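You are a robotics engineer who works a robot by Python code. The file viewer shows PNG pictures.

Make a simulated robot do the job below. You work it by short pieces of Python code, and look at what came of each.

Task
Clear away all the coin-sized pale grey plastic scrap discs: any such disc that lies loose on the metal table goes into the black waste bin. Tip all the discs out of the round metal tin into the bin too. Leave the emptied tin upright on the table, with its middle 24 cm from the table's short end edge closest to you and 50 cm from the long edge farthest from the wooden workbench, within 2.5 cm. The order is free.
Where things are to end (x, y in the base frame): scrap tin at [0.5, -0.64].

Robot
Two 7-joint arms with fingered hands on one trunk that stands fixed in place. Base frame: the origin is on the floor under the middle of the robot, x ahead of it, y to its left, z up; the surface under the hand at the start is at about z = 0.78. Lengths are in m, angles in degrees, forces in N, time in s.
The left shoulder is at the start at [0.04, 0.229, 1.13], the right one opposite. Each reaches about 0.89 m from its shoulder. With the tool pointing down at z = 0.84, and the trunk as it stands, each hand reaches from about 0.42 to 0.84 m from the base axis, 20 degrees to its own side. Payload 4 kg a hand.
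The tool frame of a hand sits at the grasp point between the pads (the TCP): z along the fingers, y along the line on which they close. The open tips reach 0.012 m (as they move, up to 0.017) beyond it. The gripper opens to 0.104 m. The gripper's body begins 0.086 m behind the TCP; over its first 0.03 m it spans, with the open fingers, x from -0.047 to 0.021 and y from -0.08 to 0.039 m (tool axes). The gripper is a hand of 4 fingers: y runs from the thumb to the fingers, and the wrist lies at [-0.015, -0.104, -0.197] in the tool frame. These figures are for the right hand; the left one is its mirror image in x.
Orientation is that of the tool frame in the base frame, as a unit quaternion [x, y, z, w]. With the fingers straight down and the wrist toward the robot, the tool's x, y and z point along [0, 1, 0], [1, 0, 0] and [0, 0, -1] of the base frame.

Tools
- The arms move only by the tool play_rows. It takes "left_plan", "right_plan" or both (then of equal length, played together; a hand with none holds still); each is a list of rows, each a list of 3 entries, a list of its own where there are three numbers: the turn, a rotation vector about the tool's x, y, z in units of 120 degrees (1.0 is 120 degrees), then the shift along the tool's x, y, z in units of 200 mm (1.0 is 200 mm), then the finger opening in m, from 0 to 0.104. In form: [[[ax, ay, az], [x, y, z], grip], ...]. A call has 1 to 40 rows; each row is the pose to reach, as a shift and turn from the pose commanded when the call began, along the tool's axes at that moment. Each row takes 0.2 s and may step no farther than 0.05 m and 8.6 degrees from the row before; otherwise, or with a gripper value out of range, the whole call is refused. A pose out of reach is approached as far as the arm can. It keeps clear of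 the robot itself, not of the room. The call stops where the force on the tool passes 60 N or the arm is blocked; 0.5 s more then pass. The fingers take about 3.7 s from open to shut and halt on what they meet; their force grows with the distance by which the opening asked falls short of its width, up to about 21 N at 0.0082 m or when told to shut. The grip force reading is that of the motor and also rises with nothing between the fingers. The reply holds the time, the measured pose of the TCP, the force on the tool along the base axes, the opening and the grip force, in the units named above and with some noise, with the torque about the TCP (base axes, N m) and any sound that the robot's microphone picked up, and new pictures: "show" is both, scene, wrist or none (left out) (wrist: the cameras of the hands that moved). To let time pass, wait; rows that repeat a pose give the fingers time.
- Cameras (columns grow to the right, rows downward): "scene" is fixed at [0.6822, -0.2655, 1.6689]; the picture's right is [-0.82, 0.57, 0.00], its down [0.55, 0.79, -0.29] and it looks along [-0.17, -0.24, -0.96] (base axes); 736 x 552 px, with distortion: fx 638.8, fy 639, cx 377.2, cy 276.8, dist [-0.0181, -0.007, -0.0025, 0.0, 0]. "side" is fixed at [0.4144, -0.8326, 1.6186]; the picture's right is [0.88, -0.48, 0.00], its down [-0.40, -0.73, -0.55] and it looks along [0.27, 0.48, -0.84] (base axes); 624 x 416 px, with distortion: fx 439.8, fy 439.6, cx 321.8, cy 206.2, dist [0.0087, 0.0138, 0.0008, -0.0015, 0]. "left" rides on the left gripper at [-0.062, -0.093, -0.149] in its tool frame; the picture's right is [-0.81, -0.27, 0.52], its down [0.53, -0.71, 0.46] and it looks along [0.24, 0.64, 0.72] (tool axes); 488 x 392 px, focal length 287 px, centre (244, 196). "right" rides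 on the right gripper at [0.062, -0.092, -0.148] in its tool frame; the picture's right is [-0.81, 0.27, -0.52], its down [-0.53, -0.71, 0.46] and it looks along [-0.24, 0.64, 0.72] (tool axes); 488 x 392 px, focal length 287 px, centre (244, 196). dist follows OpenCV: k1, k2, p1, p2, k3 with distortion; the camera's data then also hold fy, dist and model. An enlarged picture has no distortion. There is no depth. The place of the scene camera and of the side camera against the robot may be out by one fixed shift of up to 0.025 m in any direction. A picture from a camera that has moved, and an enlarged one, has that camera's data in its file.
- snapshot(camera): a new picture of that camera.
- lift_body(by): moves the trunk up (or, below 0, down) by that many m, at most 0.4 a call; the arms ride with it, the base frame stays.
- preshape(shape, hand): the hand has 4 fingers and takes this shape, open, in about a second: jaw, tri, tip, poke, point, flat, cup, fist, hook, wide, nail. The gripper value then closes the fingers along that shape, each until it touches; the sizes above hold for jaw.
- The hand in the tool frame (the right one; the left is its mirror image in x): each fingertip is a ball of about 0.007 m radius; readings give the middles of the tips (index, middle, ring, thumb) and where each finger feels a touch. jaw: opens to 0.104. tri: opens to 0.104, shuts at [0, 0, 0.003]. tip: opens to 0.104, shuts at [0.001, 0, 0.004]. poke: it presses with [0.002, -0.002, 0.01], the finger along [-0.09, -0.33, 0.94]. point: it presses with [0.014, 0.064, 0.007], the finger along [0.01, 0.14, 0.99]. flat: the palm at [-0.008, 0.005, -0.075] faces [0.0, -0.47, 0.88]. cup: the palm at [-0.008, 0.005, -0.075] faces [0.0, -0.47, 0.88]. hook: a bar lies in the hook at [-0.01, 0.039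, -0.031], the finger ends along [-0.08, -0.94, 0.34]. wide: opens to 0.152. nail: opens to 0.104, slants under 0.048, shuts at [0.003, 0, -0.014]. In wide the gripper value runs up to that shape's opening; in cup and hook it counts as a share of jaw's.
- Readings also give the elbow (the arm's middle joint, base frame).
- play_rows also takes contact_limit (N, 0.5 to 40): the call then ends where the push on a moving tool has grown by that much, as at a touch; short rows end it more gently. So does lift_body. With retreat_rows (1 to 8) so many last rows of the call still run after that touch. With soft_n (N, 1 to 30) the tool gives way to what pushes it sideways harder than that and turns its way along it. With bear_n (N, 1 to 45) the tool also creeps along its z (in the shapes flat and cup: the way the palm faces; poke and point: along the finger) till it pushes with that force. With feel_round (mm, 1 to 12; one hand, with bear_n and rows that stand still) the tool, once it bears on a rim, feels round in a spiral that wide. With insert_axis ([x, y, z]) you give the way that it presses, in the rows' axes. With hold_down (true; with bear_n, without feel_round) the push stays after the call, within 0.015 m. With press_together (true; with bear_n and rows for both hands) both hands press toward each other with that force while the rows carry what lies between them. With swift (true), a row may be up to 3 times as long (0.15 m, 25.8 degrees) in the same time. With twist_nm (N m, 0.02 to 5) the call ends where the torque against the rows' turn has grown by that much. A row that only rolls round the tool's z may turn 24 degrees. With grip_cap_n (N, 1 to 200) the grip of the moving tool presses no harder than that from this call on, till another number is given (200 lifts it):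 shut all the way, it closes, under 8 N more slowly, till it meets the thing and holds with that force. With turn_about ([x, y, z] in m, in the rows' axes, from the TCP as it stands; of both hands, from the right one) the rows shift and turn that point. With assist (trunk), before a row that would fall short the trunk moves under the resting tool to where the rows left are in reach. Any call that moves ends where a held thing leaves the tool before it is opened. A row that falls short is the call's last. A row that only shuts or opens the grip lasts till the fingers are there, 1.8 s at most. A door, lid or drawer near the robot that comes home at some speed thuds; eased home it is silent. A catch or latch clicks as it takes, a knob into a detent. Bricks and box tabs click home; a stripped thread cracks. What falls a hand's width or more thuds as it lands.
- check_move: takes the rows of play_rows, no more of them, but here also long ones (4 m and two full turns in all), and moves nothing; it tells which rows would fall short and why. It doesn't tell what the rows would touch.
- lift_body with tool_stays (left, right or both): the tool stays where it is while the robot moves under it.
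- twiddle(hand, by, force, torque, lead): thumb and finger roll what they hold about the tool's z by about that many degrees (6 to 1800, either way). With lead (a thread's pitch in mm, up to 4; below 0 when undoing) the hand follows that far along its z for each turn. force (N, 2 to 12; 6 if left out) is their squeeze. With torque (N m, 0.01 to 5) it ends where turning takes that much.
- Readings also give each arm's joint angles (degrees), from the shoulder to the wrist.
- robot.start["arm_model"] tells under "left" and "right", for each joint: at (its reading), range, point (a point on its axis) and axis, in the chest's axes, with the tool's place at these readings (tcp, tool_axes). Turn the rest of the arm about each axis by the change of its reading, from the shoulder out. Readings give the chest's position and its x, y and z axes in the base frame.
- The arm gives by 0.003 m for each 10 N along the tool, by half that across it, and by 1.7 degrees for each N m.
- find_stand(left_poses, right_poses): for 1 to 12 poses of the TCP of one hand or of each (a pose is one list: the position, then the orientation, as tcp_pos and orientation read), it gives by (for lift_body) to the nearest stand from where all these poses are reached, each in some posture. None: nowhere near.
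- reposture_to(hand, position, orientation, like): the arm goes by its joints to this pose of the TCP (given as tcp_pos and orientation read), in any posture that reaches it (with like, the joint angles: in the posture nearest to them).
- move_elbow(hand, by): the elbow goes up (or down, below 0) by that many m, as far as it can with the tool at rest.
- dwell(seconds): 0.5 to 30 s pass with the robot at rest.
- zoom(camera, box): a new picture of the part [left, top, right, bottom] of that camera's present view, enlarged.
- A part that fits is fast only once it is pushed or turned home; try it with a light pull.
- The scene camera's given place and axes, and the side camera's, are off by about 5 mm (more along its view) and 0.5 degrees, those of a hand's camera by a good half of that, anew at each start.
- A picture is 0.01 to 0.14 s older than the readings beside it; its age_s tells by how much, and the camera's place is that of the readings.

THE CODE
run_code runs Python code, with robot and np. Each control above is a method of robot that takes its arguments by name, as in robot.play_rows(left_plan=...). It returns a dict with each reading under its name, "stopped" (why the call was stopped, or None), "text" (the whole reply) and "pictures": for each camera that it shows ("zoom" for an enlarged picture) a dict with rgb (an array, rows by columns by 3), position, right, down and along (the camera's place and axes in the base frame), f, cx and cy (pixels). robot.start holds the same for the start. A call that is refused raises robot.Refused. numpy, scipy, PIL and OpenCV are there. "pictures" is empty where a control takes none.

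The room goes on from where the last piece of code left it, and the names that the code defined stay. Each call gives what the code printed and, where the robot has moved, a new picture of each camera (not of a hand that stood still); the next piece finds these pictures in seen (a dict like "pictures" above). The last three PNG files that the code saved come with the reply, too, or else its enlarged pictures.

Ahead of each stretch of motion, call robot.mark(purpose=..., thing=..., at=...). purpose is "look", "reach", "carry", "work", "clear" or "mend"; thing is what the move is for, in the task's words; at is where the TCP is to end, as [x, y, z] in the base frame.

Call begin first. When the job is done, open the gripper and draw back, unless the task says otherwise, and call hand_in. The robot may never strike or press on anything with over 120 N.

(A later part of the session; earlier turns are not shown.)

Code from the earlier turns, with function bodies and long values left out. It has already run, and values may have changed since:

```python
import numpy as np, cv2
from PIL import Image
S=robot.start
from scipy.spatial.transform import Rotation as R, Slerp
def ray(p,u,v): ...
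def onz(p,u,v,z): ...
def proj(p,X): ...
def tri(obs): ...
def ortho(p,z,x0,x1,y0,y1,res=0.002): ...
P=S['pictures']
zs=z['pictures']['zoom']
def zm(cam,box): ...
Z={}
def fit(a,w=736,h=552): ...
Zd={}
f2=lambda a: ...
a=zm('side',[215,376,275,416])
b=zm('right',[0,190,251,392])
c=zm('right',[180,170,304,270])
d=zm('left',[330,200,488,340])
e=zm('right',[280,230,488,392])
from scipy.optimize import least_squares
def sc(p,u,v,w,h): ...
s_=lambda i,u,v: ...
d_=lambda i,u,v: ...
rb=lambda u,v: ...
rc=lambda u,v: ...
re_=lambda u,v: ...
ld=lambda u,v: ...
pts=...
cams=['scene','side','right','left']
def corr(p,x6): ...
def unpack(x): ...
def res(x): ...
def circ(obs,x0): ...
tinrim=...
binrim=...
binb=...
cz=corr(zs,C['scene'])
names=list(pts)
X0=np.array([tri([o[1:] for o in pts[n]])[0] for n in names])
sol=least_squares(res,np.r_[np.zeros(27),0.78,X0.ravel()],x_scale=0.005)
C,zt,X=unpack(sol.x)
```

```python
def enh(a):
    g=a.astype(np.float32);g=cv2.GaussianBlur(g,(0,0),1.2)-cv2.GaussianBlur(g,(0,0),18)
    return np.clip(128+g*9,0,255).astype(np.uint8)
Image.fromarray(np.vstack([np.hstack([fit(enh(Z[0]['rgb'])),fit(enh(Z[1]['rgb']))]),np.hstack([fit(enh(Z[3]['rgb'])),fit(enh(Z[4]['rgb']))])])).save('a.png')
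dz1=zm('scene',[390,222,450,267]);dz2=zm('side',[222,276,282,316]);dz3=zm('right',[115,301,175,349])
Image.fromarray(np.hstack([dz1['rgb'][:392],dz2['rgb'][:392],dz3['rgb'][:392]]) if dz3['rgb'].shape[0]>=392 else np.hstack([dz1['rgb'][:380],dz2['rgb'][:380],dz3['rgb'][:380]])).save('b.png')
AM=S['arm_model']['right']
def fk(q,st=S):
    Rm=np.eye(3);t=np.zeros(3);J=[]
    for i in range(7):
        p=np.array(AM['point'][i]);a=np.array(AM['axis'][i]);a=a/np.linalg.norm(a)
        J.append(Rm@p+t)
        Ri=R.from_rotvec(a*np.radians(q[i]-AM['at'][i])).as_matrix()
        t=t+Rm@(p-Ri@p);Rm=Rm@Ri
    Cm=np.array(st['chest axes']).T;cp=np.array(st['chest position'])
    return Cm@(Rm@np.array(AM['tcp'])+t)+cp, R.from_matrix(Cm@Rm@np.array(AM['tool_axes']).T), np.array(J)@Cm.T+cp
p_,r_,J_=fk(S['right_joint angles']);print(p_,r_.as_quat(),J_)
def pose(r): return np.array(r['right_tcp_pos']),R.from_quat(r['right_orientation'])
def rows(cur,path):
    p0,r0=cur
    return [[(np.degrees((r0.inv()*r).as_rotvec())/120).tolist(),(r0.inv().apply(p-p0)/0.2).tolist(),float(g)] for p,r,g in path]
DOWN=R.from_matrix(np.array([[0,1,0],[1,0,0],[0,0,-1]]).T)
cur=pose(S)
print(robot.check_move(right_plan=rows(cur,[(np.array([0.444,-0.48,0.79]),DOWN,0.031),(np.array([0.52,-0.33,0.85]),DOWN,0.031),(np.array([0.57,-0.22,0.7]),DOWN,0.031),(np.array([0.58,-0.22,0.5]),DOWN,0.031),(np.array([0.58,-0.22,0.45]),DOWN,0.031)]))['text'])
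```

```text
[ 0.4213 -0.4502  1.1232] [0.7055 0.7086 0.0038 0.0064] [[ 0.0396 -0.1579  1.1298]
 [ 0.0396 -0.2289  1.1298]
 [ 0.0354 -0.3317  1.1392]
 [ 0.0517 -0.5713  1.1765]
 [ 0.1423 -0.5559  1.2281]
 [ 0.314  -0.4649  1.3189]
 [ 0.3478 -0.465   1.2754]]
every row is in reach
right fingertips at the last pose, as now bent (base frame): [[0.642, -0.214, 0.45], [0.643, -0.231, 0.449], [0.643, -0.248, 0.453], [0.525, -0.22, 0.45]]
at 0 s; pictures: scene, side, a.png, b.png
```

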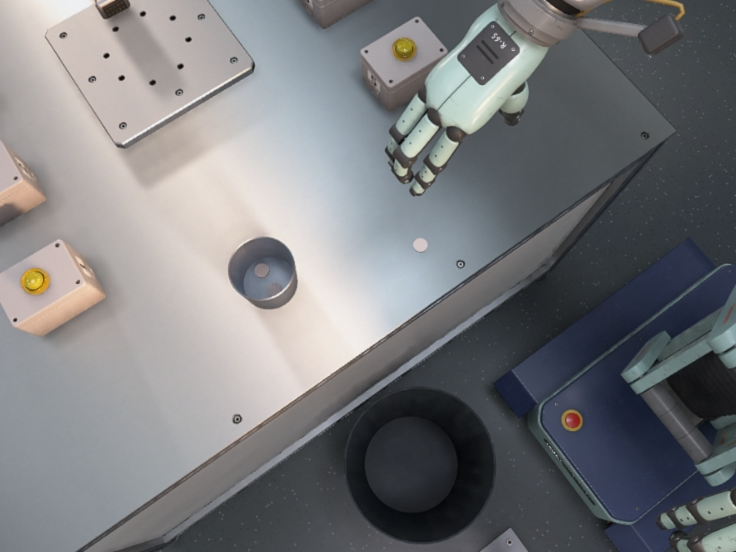

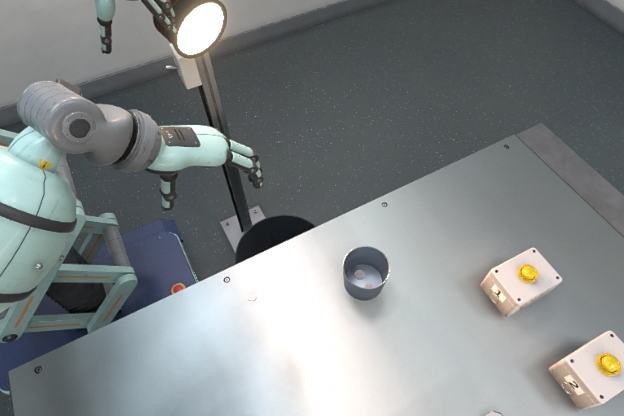

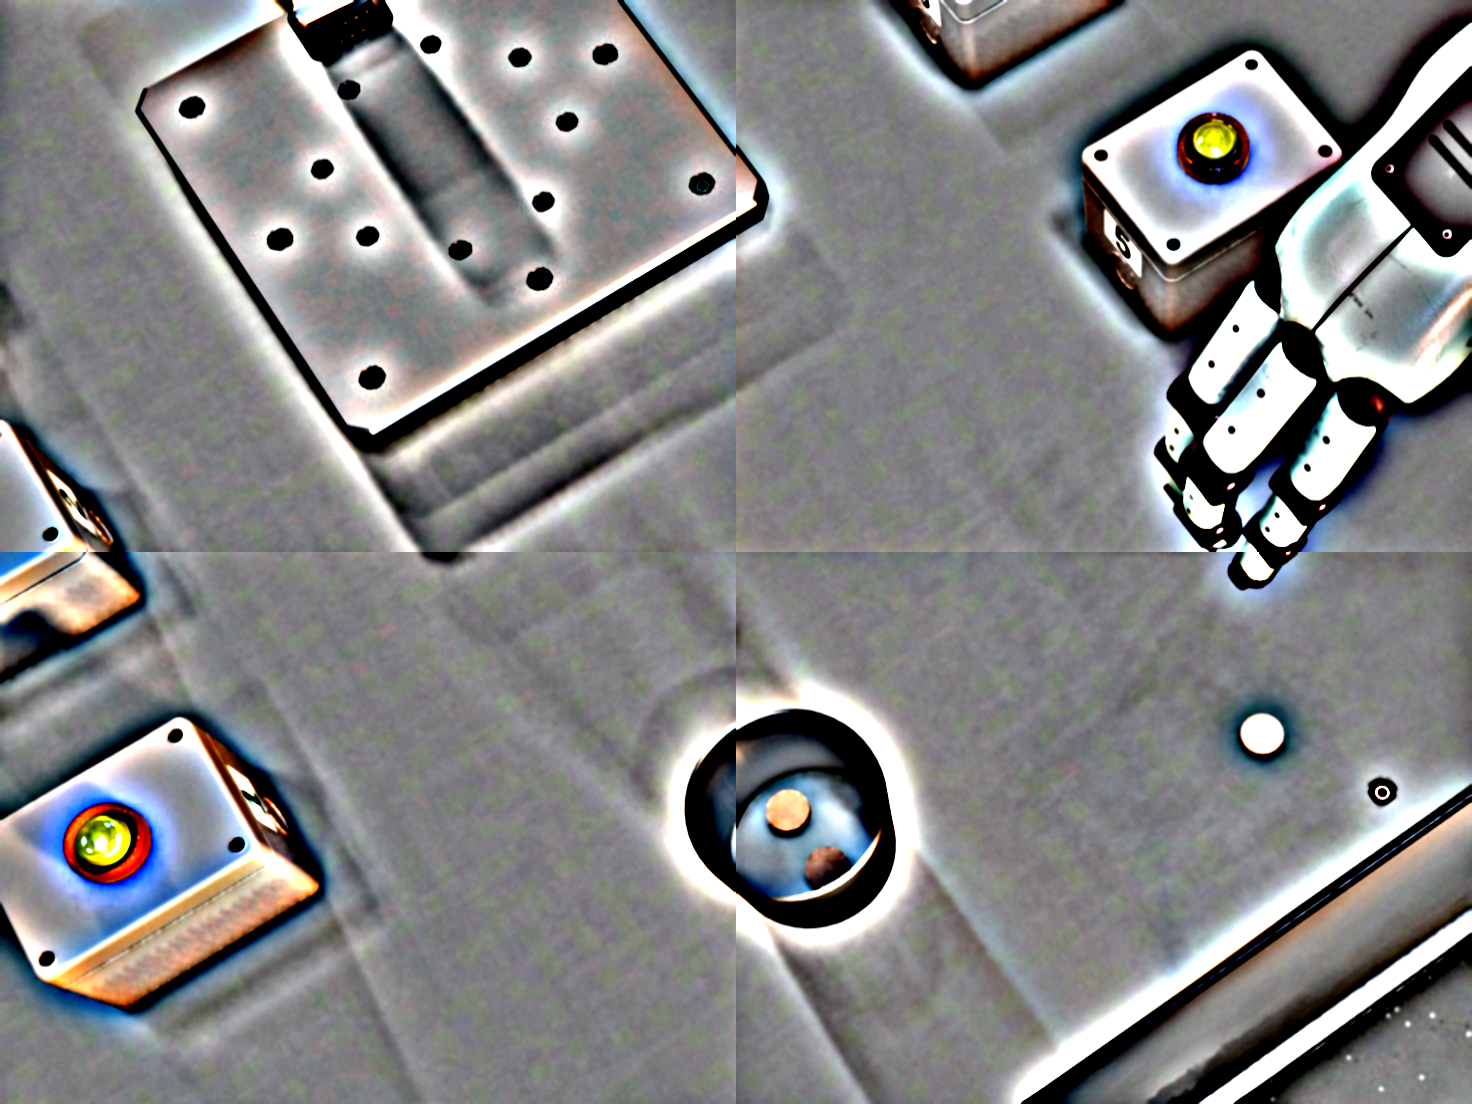

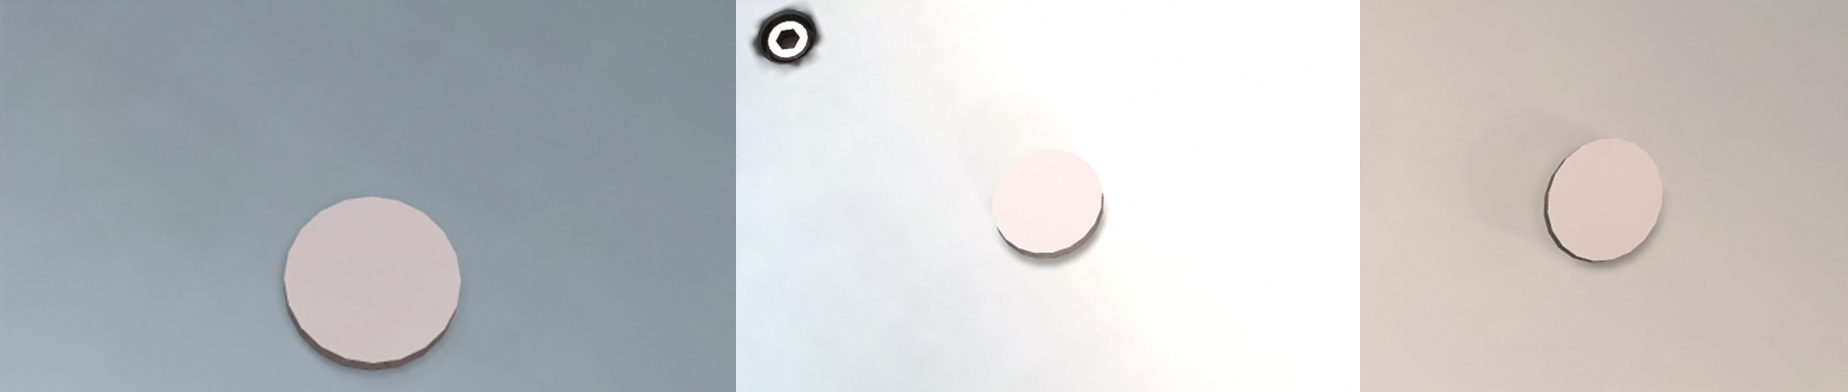

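```python
def ease(t): return 0.5-0.5*np.cos(np.pi*t)
def line(a,b,n,g0,g1=None,e=ease):
    g1=g0 if g1 is None else g1
    sl=Slerp([0,1],R.concatenate([a[1],b[1]]))
    return [(a[0]+(b[0]-a[0])*e(t),sl(float(np.clip(e(t),0,1))),g0+(g1-g0)*t) for t in np.linspace(0,1,n+1)[1:]]
def show(r):
    print('\n'.join(l for l in r['text'].split('\n') if not l.startswith('left_')))
disc=np.array([0.4443,-0.4775,0.784])
robot.mark(purpose='reach',thing='loose scrap disc',at=[0.444,-0.480,0.785])
r=robot.preshape(shape='nail',hand='right');cur=pose(r)
tgt=(np.array([0.4443,-0.480,0.825]),DOWN)
r=robot.play_rows(right_plan=rows(cur,line(cur,tgt,14,0.100,0.032)));show(r);cur=tgt
```

```text
time: 5.0
right_tcp_pos: [0.4466, -0.4795, 0.8275]
right_orientation: [0.709, 0.705, 0.001, 0.0]
right_wrist_force: [-0.4, -0.2, 0.8]
right_torque: [0.0, 0.0, 0.01]
right_opening: 0.0319
right_grasp_force: 0.2
right_shape: nail
right_fingertips: [[0.0015, 0.0233, -0.0129], [-0.009, -0.0038, -0.048], [-0.0253, -0.0062, -0.0559], [0.0019, -0.024, -0.0155]]
right_joint angles: [-11.2, 52.4, 22.9, 115.3, 53.4, -73.9, 7.7]
right_elbow: [0.0303, -0.5077, 0.9283]
right joints allow a turn about the tool's z of: [70.0, -190.0]
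trunk travel left (down, up): [-0.336, 0.171]
chest position: [0.0146, 0.0001, 1.1294]
chest axes: [[0.9999, 0.0, -0.0133], [0.0, 1.0, 0.0], [0.0133, 0.0, 0.9999]]
at 5 s; pictures: scene, right, side
```

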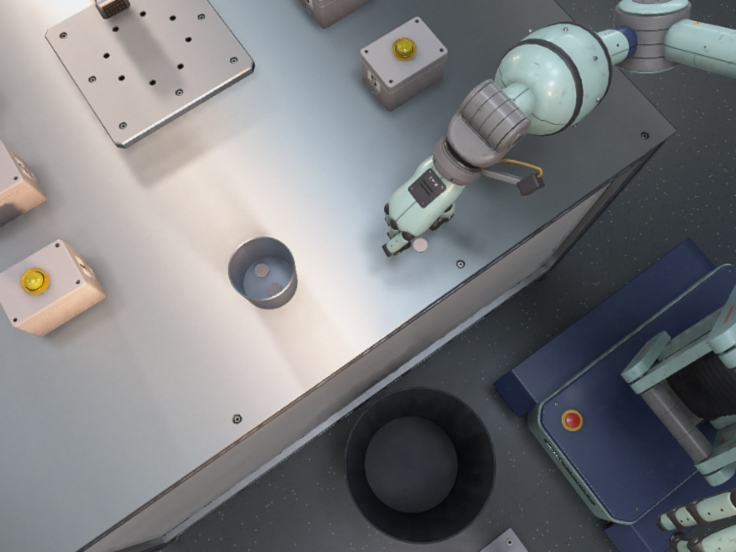

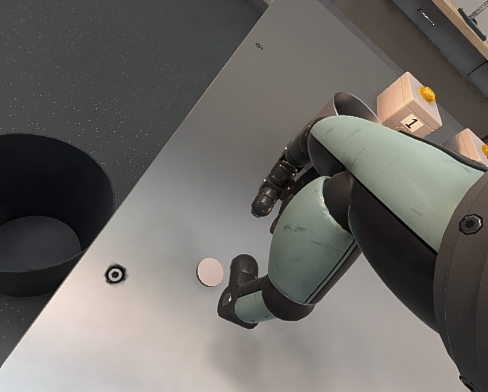

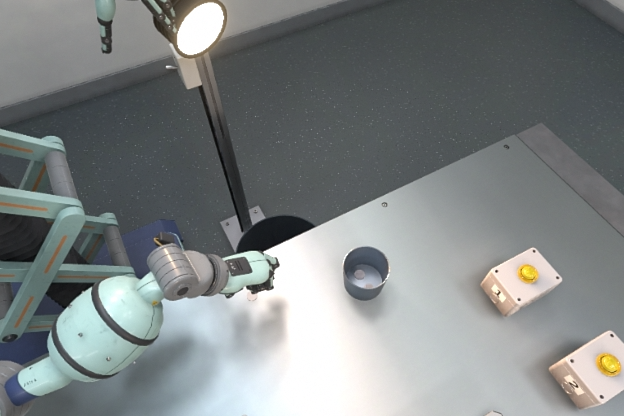

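```python
h1=zm('right',[180,185,304,285+10]);h2=zm('right',[85,250,147,300])
print(h1['rgb'].shape,h2['rgb'].shape,h1['position'],seen['right']['position'])
Image.fromarray(fit(h1['rgb'],h1['rgb'].shape[1]*2,h1['rgb'].shape[0]*2)).save('a.png')
Image.fromarray(h2['rgb']).save('b.png')
H1=seen['right']
for zz in [0.783,0.7855]:
    print(onz(corr(H1,C['right']),210,272,zz),onz(corr(H1,C['right']),115.5,273.5,zz-0.003))
```

```text
(392, 488, 3) (392, 488, 3) [ 0.3551 -0.4181  0.9765] [ 0.3551 -0.4181  0.9765]
[ 0.4451 -0.4798  0.783 ] [ 0.4151 -0.4228  0.78  ]
[ 0.444  -0.479   0.7855] [ 0.4143 -0.4227  0.7825]
at 5 s; pictures: a.png, b.png
```

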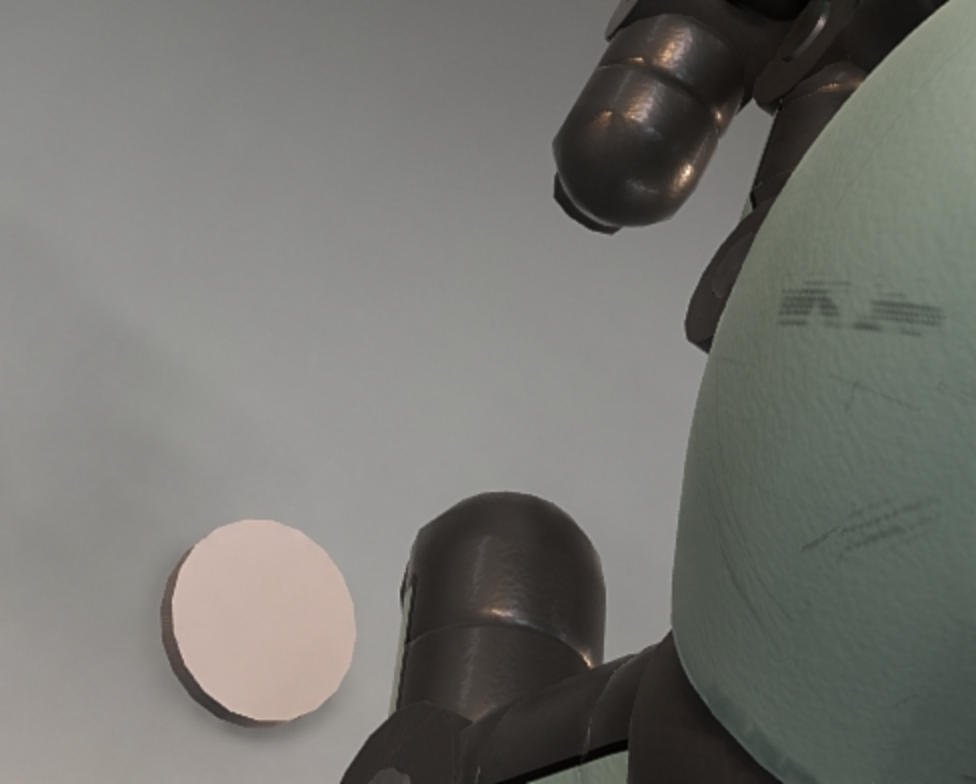

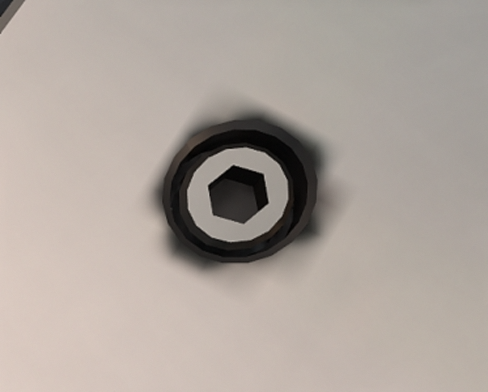

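```python
pm,rm=pose(r)
tips=pm+rm.apply(np.array(r['right_fingertips']))
print(tips[[0,3]],proj(h1,tips[[0,3]])*2)
for t,(u,v) in zip(tips[[0,3]],[(632,152),(507,587)]):
    o,dd=ray(h1,u/2,v/2);w=t-o;print('offset',w-dd*(w@dd))
for zz in [0.783,0.785,0.787]:
    Q=[onz(h1,u/2,v/2,zz) for u,v in [(172,606),(252,519),(356,630),(278,721),(200,686),(328,554)]]
    s=least_squares(lambda x:[np.hypot(*(q[:2]-x[:2]))-x[2] for q in Q],[.44,-.48,.01]);print(zz,s.x)
cz=corr(dz1,C['scene']);print('dia',np.linalg.norm(onz(cz,284,280,.785)-onz(cz,461,280,.785)))
print(tri([(h1,132,310),rb(422.5,394)[1:]]))
```

```text
[[ 0.4699 -0.4782  0.8404]
 [ 0.4226 -0.4775  0.843 ]] [[605.6292 208.7742]
 [469.4219 664.0701]]
offset [-0.0044 -0.0008 -0.0036]
offset [-0.0056 -0.0002 -0.003 ]
0.783 [ 0.4462 -0.4804  0.0106]
0.785 [ 0.4453 -0.4798  0.0105]
0.787 [ 0.4444 -0.4791  0.0104]
dia 0.021064547187468797
(array([ 0.4435, -0.4775,  0.789 ]), [np.float64(0.0009702760413648346), np.float64(0.0009702760413650254)])
at 5 s; pictures: none, as the robot has not moved
```

```python
t1=zm('scene',[365,195,465,270]);t2=zm('side',[210,245,300,305]);t3=zm('left',[180,140,260,204]);t4=zm('left',[240,315,320,379])
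def draw(p,cn,X,scale=1):
    a=np.ascontiguousarray(fit(p['rgb'],p['rgb'].shape[1]*scale,p['rgb'].shape[0]*scale));q=corr(p,C[cn])
    for x in X:
        uv=(proj(q,x)[0]+.5)*scale-.5;rad=0.007*q['f']/((x-q['position'])@q['along'])*scale
        cv2.circle(a,tuple(int(round(k)) for k in uv),int(rad),(255,0,0),1)
    return a
lt=np.array(r['left_tcp_pos'])+R.from_quat(r['left_orientation']).apply(np.array(r['left_fingertips']))
Image.fromarray(draw(t1,'scene',tips,2)).save('a.png')
Image.fromarray(draw(t2,'side',tips,2)).save('b.png')
Image.fromarray(np.hstack([draw(h1,'right',tips),draw(t3,'left',lt),draw(t4,'left',lt)])).save('c.png')
```

```text
at 5 s; pictures: a.png, b.png, c.png
```

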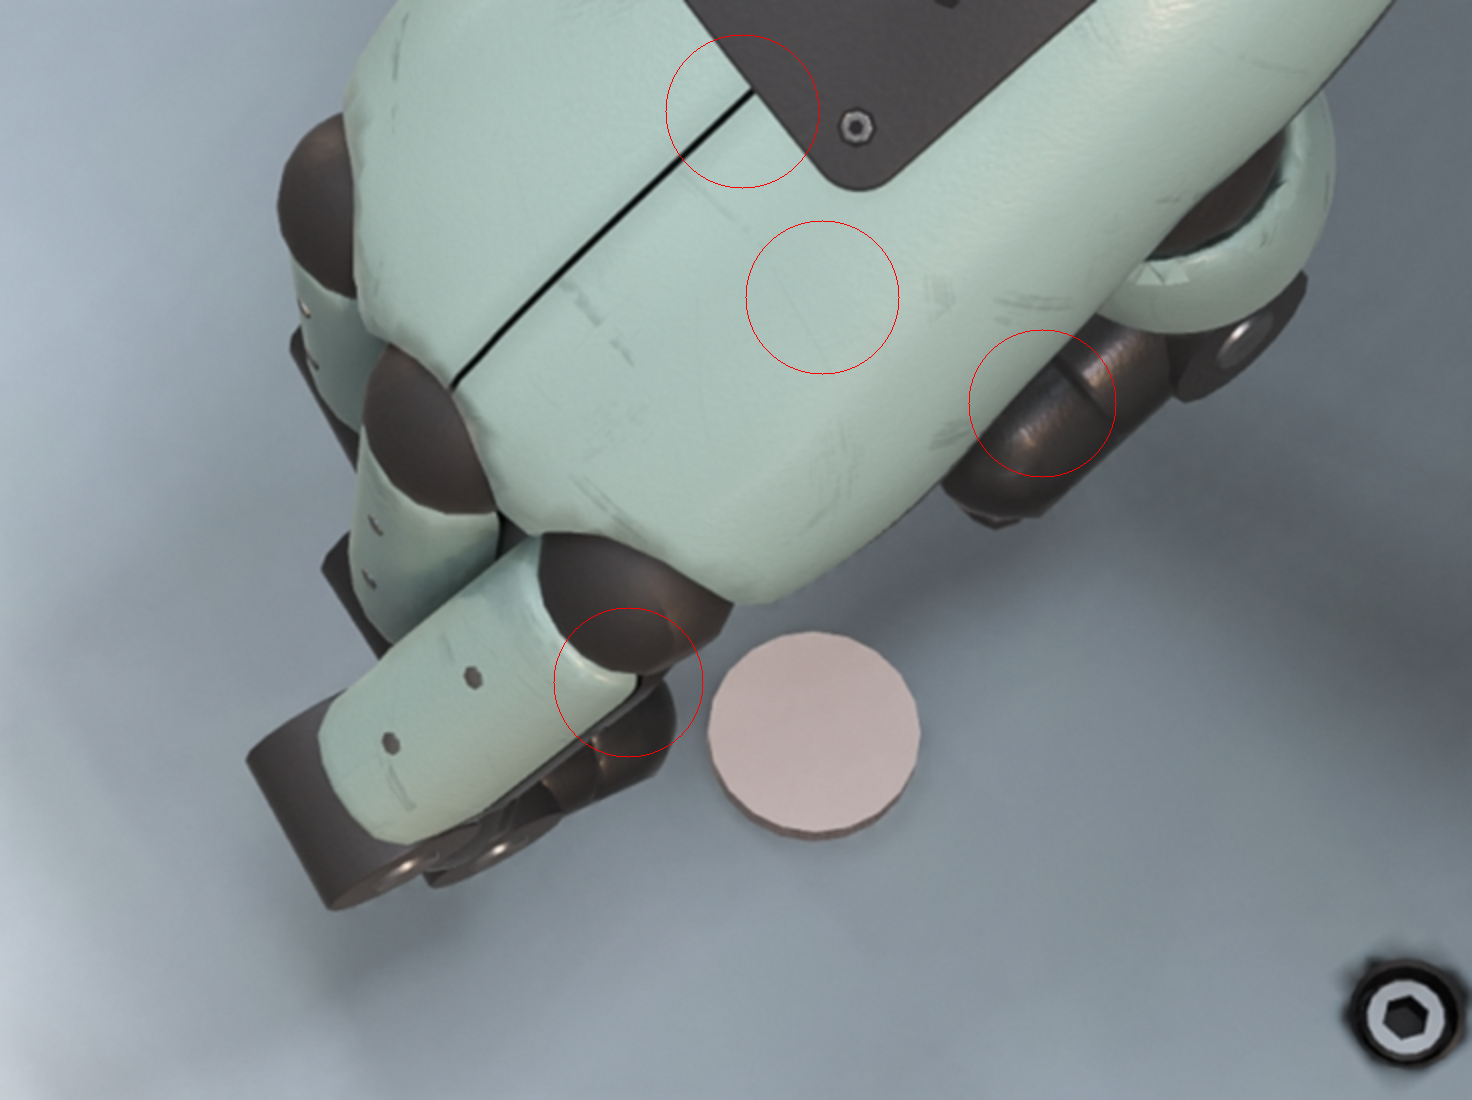

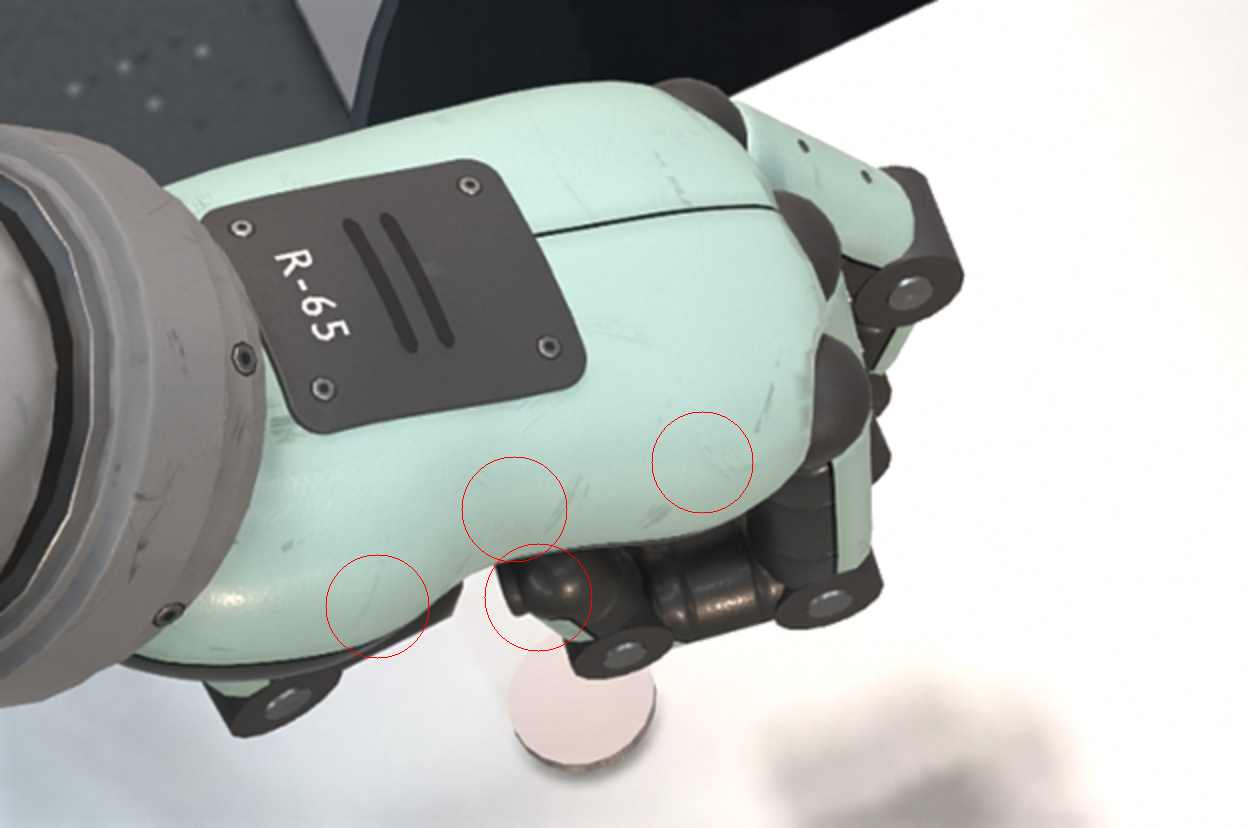

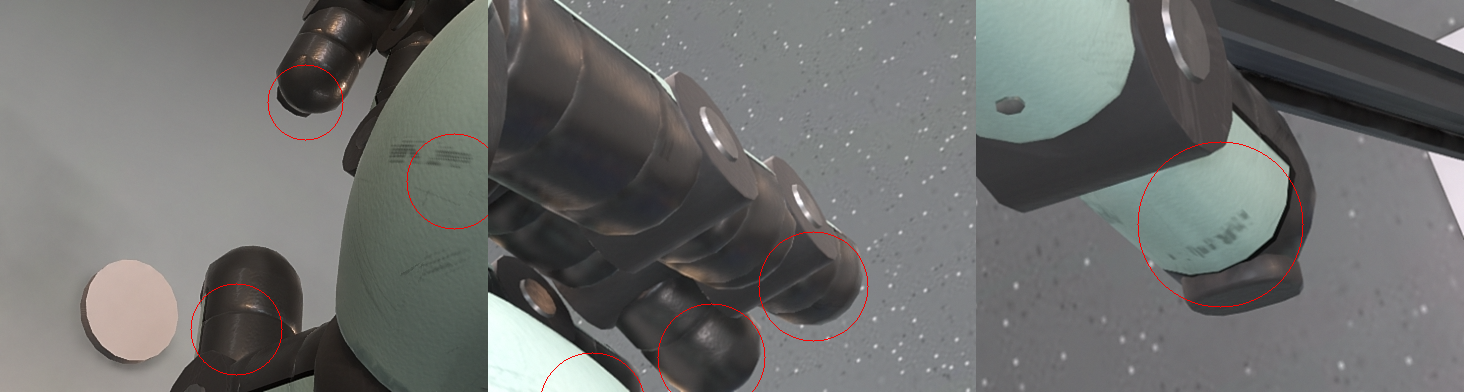

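```python
def frame(p): return np.array([p['right'],p['down'],p['along']]).T
def cc(cn,p,Cx=None):
    v=(Cx or C)[cn]
    M=frame(p)@frame(P[cn]).T
    return corr(p,np.r_[M@v[:3],M@v[3:]])
pts['disc'].append(('right',h1,131.8,309.8));pts['s1'].append(('right',h2,238,194))
fixed=[('right',h1,315,74.5,tips[0],2),('right',h1,253.5,294.5,tips[3],2),('scene',t1,505,227.5,tips[3],5),('scene',t1,301.5,360,tips[0],5),('side',t2,282,288,tips[2],5),
 ('left',t3,810-488,271,lt[0],4),('left',t3,706-488,344,lt[1],4)]
def res(x):
    Cx,zt,X=unpack(x);r=list(x[:3]/0.014)
    for i,cn in enumerate(cams):
        k=1 if i<2 else 0.7
        r+=list(x[3+6*i:6+6*i]/(0.004*k))+list(x[6+6*i:9+6*i]/(np.radians(0.35)*k))
    for n,Xi in zip(names,X):
        for cn,p,u,v in pts[n]:
            r+=list((proj(cc(cn,p,Cx),Xi)[0]-[u,v])/(4 if (p is h1 or p is h2) else 0.8))
        if n[0]=='s': r.append((Xi[2]-zt)/0.0005)
        if n=='disc': r.append((Xi[2]-zt-0.003)/0.001)
        if n[0]=='p': r.append((Xi[2]-X[names.index('p1')][2])/0.0005)
    for cn,p,u,v,T,sg in fixed: r+=list((proj(cc(cn,p,Cx),T)[0]-[u,v])/sg/1.5)
    r.append((zt-0.78)/0.005)
    return np.array(r)
sol=least_squares(res,sol.x,x_scale=0.005)
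C,zt,X=unpack(sol.x);print(sol.cost,zt,sol.x[:3])
for k in C: print(k,C[k][:3],np.degrees(C[k][3:]))
for n,Xi in zip(names,X): print(n,Xi)
print([np.round(proj(cc(cn,p),T)[0]-[u,v],1) for cn,p,u,v,T,sg in fixed])
print('disc by h1',onz(cc('right',h1),131.8,309.8,zt+0.003))
print('tin rim',circ(tinrim,[0.66,-0.56,0.86,0.04]))
print('bin rim',circ(binrim,[0.6,-0.2,0.35,0.15]))
print('corner',onz(corr(P['scene'],C['scene']),675,131,zt),onz(corr(P['side'],C['side']),9,370,zt))
```

```text
9.57613743506893 0.7808432756777216 [-0.0115  0.0021 -0.006 ]
scene [-0.0115  0.0042 -0.006 ] [ 0.1307 -0.105  -0.5009]
side [-0.0125  0.0002 -0.0065] [-0.3704  0.0082  0.2961]
right [-0.0055  0.0003 -0.0028] [-0.3288  0.0026  0.0858]
left [-0.0016  0.0007  0.0006] [-0.0619  0.1027 -0.1373]
disc [ 0.4392 -0.4797  0.7836]
s1 [ 0.4083 -0.4232  0.7809]
s2 [ 0.7895 -0.4226  0.7808]
s0 [ 0.0481 -0.4234  0.7809]
s3 [ 1.148  -0.4229  0.7809]
p1 [ 0.699  -0.8965  0.7944]
p2 [ 0.5992 -0.8963  0.7944]
p3 [ 0.4993 -0.8966  0.7944]
p4 [ 0.6992 -0.9968  0.7944]
p5 [ 0.699  -1.0978  0.7944]
[array([1.5, 1.4]), array([-1.9,  0.6]), array([ 1. , -5.3]), array([-2.8,  1.8]), array([ 0.5, -6.8]), array([-2. ,  1.3]), array([ 0.4, -0.7])]
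disc by h1 [ 0.4389 -0.4797  0.7838]
tin rim (array([ 0.649 , -0.5598,  0.8494,  0.0446]), np.float64(0.0016649801469912767))
bin rim (array([ 0.5966, -0.2209,  0.3665,  0.1475]), np.float64(0.002522861372591778))
corner [ 0.0039 -0.4025  0.7808] [ 0.0032 -0.3992  0.7808]
at 5 s; pictures: none, as the robot has not moved
```

```python
robot.mark(purpose='reach',thing='loose scrap disc',at=[0.4394,-0.4819,0.776])
cur=(pm,DOWN)
tgt=(np.array([0.4394,-0.4819,0.782]),DOWN)
path=[]
for t in np.linspace(0,1,6)[1:]:
    p=cur[0].copy();p[:2]+=(tgt[0][:2]-cur[0][:2])*ease(min(1,t*1.5));p[2]+=(tgt[0][2]-cur[0][2])*ease(t)
    path.append((p,DOWN,0.032))
r=robot.play_rows(right_plan=rows(cur,path));show(r)
still=lambda g,n:[[[0,0,0],[0,0,0],g]]*n
if r['stopped'] is None:
    r=robot.play_rows(right_plan=still(0.032,5),bear_n=3);show(r)
h3=zm('right',[200,180,324,280])
Image.fromarray(fit(h3['rgb'],976,784)).save('a.png')
```

```text
time: 6.3
right_tcp_pos: [0.4394, -0.4829, 0.7812]
right_orientation: [0.709, 0.705, 0.001, 0.0]
right_wrist_force: [0.2, 0.0, 0.5]
right_torque: [0.01, 0.04, 0.01]
right_opening: 0.0321
right_grasp_force: 0.0
right_shape: nail
right_fingertips: [[0.0015, 0.0233, -0.0129], [-0.009, -0.0038, -0.048], [-0.0253, -0.0062, -0.0559], [0.0019, -0.024, -0.0155]]
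right_joint angles: [-14.6, 49.0, 21.5, 112.9, 50.5, -68.3, 4.8]
right_elbow: [0.0125, -0.493, 0.9128]
right joints allow a turn about the tool's z of: [240.0, -180.0]
trunk travel left (down, up): [-0.336, 0.171]
chest position: [0.0146, 0.0001, 1.1294]
chest axes: [[0.9999, 0.0, -0.0133], [0.0, 1.0, 0.0], [0.0133, 0.0, 0.9999]]
time: 7.6
right_tcp_pos: [0.439, -0.4818, 0.7743]
right_orientation: [0.709, 0.705, 0.001, 0.0]
right_wrist_force: [-1.0, -0.9, -1.2]
right_mean force: [-0.16, 0.04, 0.09]
right_torque: [0.01, 0.01, -0.03]
right_opening: 0.0321
right_grasp_force: 0.0
right_shape: nail
right_fingertips: [[0.0015, 0.0233, -0.0129], [-0.009, -0.0038, -0.048], [-0.0253, -0.0062, -0.0559], [0.0019, -0.024, -0.0155]]
right_joint angles: [-14.7, 48.6, 21.0, 112.3, 50.1, -67.5, 4.4]
right_elbow: [0.0101, -0.4922, 0.9099]
right joints allow a turn about the tool's z of: [240.0, -180.0]
trunk travel left (down, up): [-0.336, 0.171]
chest position: [0.0147, -0.0, 1.1294]
chest axes: [[0.9999, 0.0, -0.0134], [0.0, 1.0, 0.0], [0.0134, 0.0, 0.9999]]
at 8 s; pictures: scene, right, side, a.png
```

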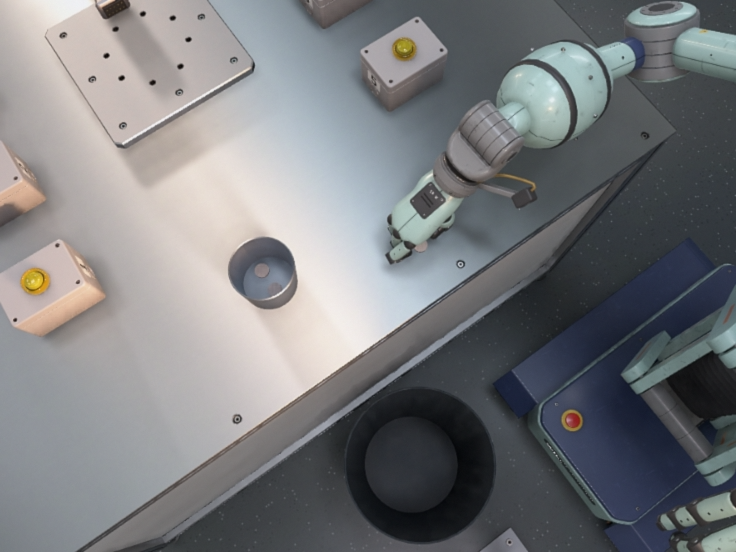

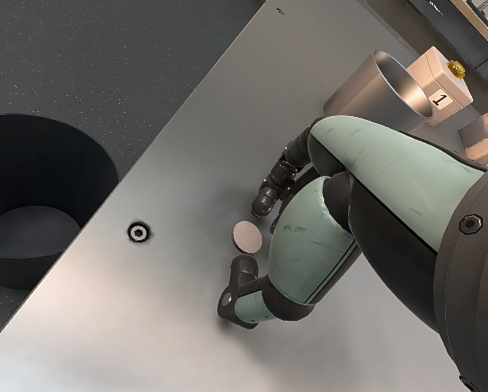

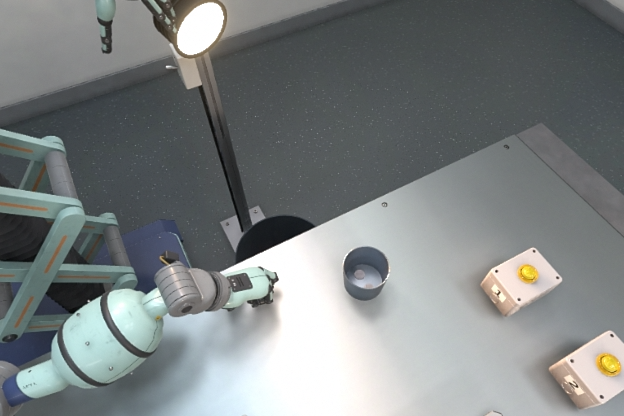

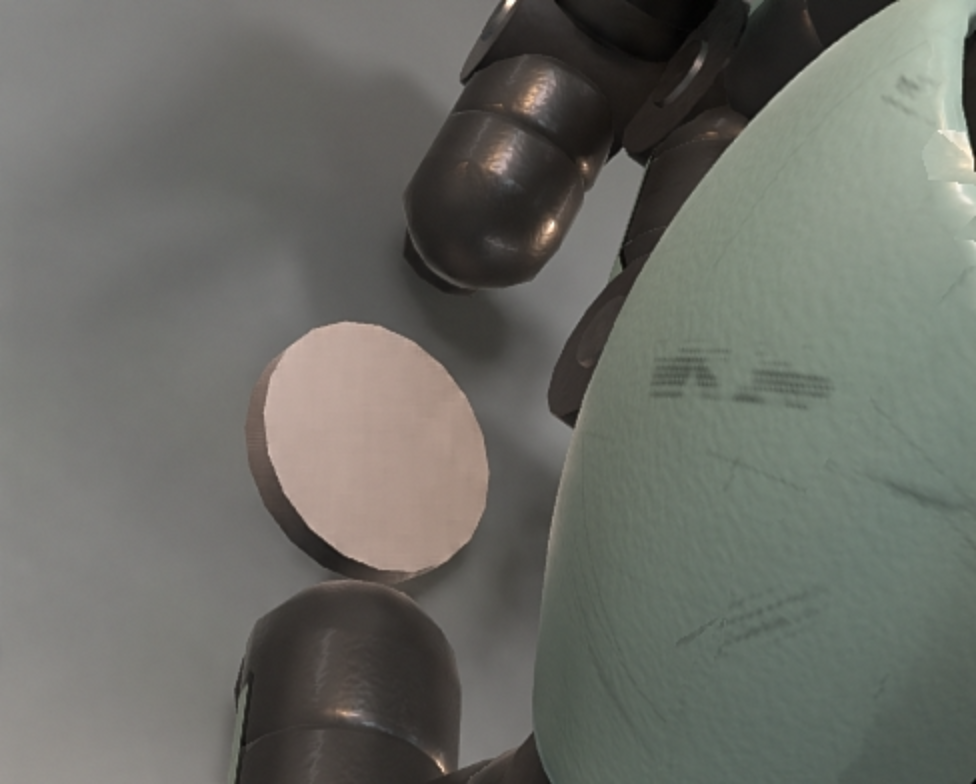

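```python
q=cc('right',h3);pm,rm=pose(r)
for zz in [0.779,0.781,0.783,0.785]:
    Q=[onz(q,u/2,v/2,zz) for u,v in [(264,420),(350,321),(489,470),(400,571),(300,525),(450,374)]]
    s=least_squares(lambda x:[np.hypot(*(k[:2]-x[:2]))-x[2] for k in Q],[.44,-.48,.01]);print(zz,s.x,rm.inv().apply(np.r_[s.x[:2],zz]-pm))
print(tri([(q,188,223),(cc('right',h1),131.8,309.8)]))
print(tri([(cc('right',seen['right']),138.5,232),(cc('right',h2),238,194)]))
```

```text
0.779 [ 0.4416 -0.4795  0.0107] [ 0.0023  0.0026 -0.0047]
0.781 [ 0.4402 -0.4786  0.0106] [ 0.0032  0.0012 -0.0067]
0.783 [ 0.4388 -0.4778  0.0104] [ 0.004  -0.0002 -0.0087]
0.785 [ 0.4374 -0.4769  0.0103] [ 0.0049 -0.0016 -0.0107]
(array([ 0.4424, -0.481 ,  0.7771]), [np.float64(0.0009405707865108276), np.float64(0.0009405707865107738)])
(array([ 0.4083, -0.4224,  0.7802]), [np.float64(0.0009797429989886139), np.float64(0.0009797429989884922)])
at 8 s; pictures: none, as the robot has not moved
```

```python
r=robot.play_rows(right_plan=[[[0,0,0],[0.0008/0.2,0.0005/0.2,0],0.032]]*5,bear_n=3);show(r)
if r['stopped'] is None and (r.get('right_mean force',[0,0,0])[2]>1.0 or r['right_wrist_force'][2]>2):
    r=robot.play_rows(right_plan=still(0.0,6),bear_n=3,grip_cap_n=5);show(r)
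h3=zm('right',[200,180,324,280])
Image.fromarray(fit(h3['rgb'],976,784)).save('a.png')
```

```text
time: 9.0
right_tcp_pos: [0.4402, -0.4814, 0.7733]
right_orientation: [0.709, 0.705, 0.002, 0.0]
right_wrist_force: [-1.5, -0.2, 4.2]
right_mean force: [0.2, 0.07, 2.45]
right_torque: [0.02, -0.03, 0.0]
right_opening: 0.0331
right_grasp_force: 0.2
right_shape: nail
right_fingertips: [[0.0024, 0.023, -0.0148], [-0.009, -0.0038, -0.048], [-0.0253, -0.0062, -0.0559], [0.0019, -0.024, -0.0155]]
right_touch: [[0.0062, 0.0183, -0.0068], -, -, [-0.0005, -0.0256, -0.0075]]
right_joint angles: [-14.6, 48.4, 20.7, 112.3, 49.8, -67.2, 4.5]
right_elbow: [0.0118, -0.4933, 0.9095]
right joints allow a turn about the tool's z of: [240.0, -180.0]
trunk travel left (down, up): [-0.336, 0.171]
chest position: [0.0144, 0.0003, 1.1294]
chest axes: [[0.9999, 0.0, -0.0131], [0.0, 1.0, -0.0002], [0.0131, 0.0002, 0.9999]]
time: 11.5
right_tcp_pos: [0.44, -0.4826, 0.7737]
right_orientation: [0.709, 0.705, 0.002, 0.0]
right_wrist_force: [-0.5, 0.4, 1.7]
right_mean force: [-0.16, 0.07, 3.33]
right_torque: [0.0, 0.0, -0.01]
right_opening: 0.015
right_grasp_force: 5.0
right_shape: nail
right_fingertips: [[0.003, 0.0137, -0.0139], [-0.0094, -0.0029, -0.0572], [-0.0244, -0.0059, -0.0637], [0.0034, -0.0172, -0.0151]]
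right_touch: [[0.0024, 0.0101, -0.0084], -, -, [0.0019, -0.0115, -0.0084]]
right_joint angles: [-14.6, 48.5, 20.7, 112.3, 49.9, -67.3, 4.5]
right_elbow: [0.0111, -0.4927, 0.9076]
right joints allow a turn about the tool's z of: [240.0, -180.0]
trunk travel left (down, up): [-0.336, 0.171]
chest position: [0.0144, 0.0003, 1.1294]
chest axes: [[0.9999, 0.0, -0.0131], [0.0, 1.0, -0.0003], [0.0131, 0.0003, 0.9999]]
at 12 s; pictures: scene, right, side, a.png
```

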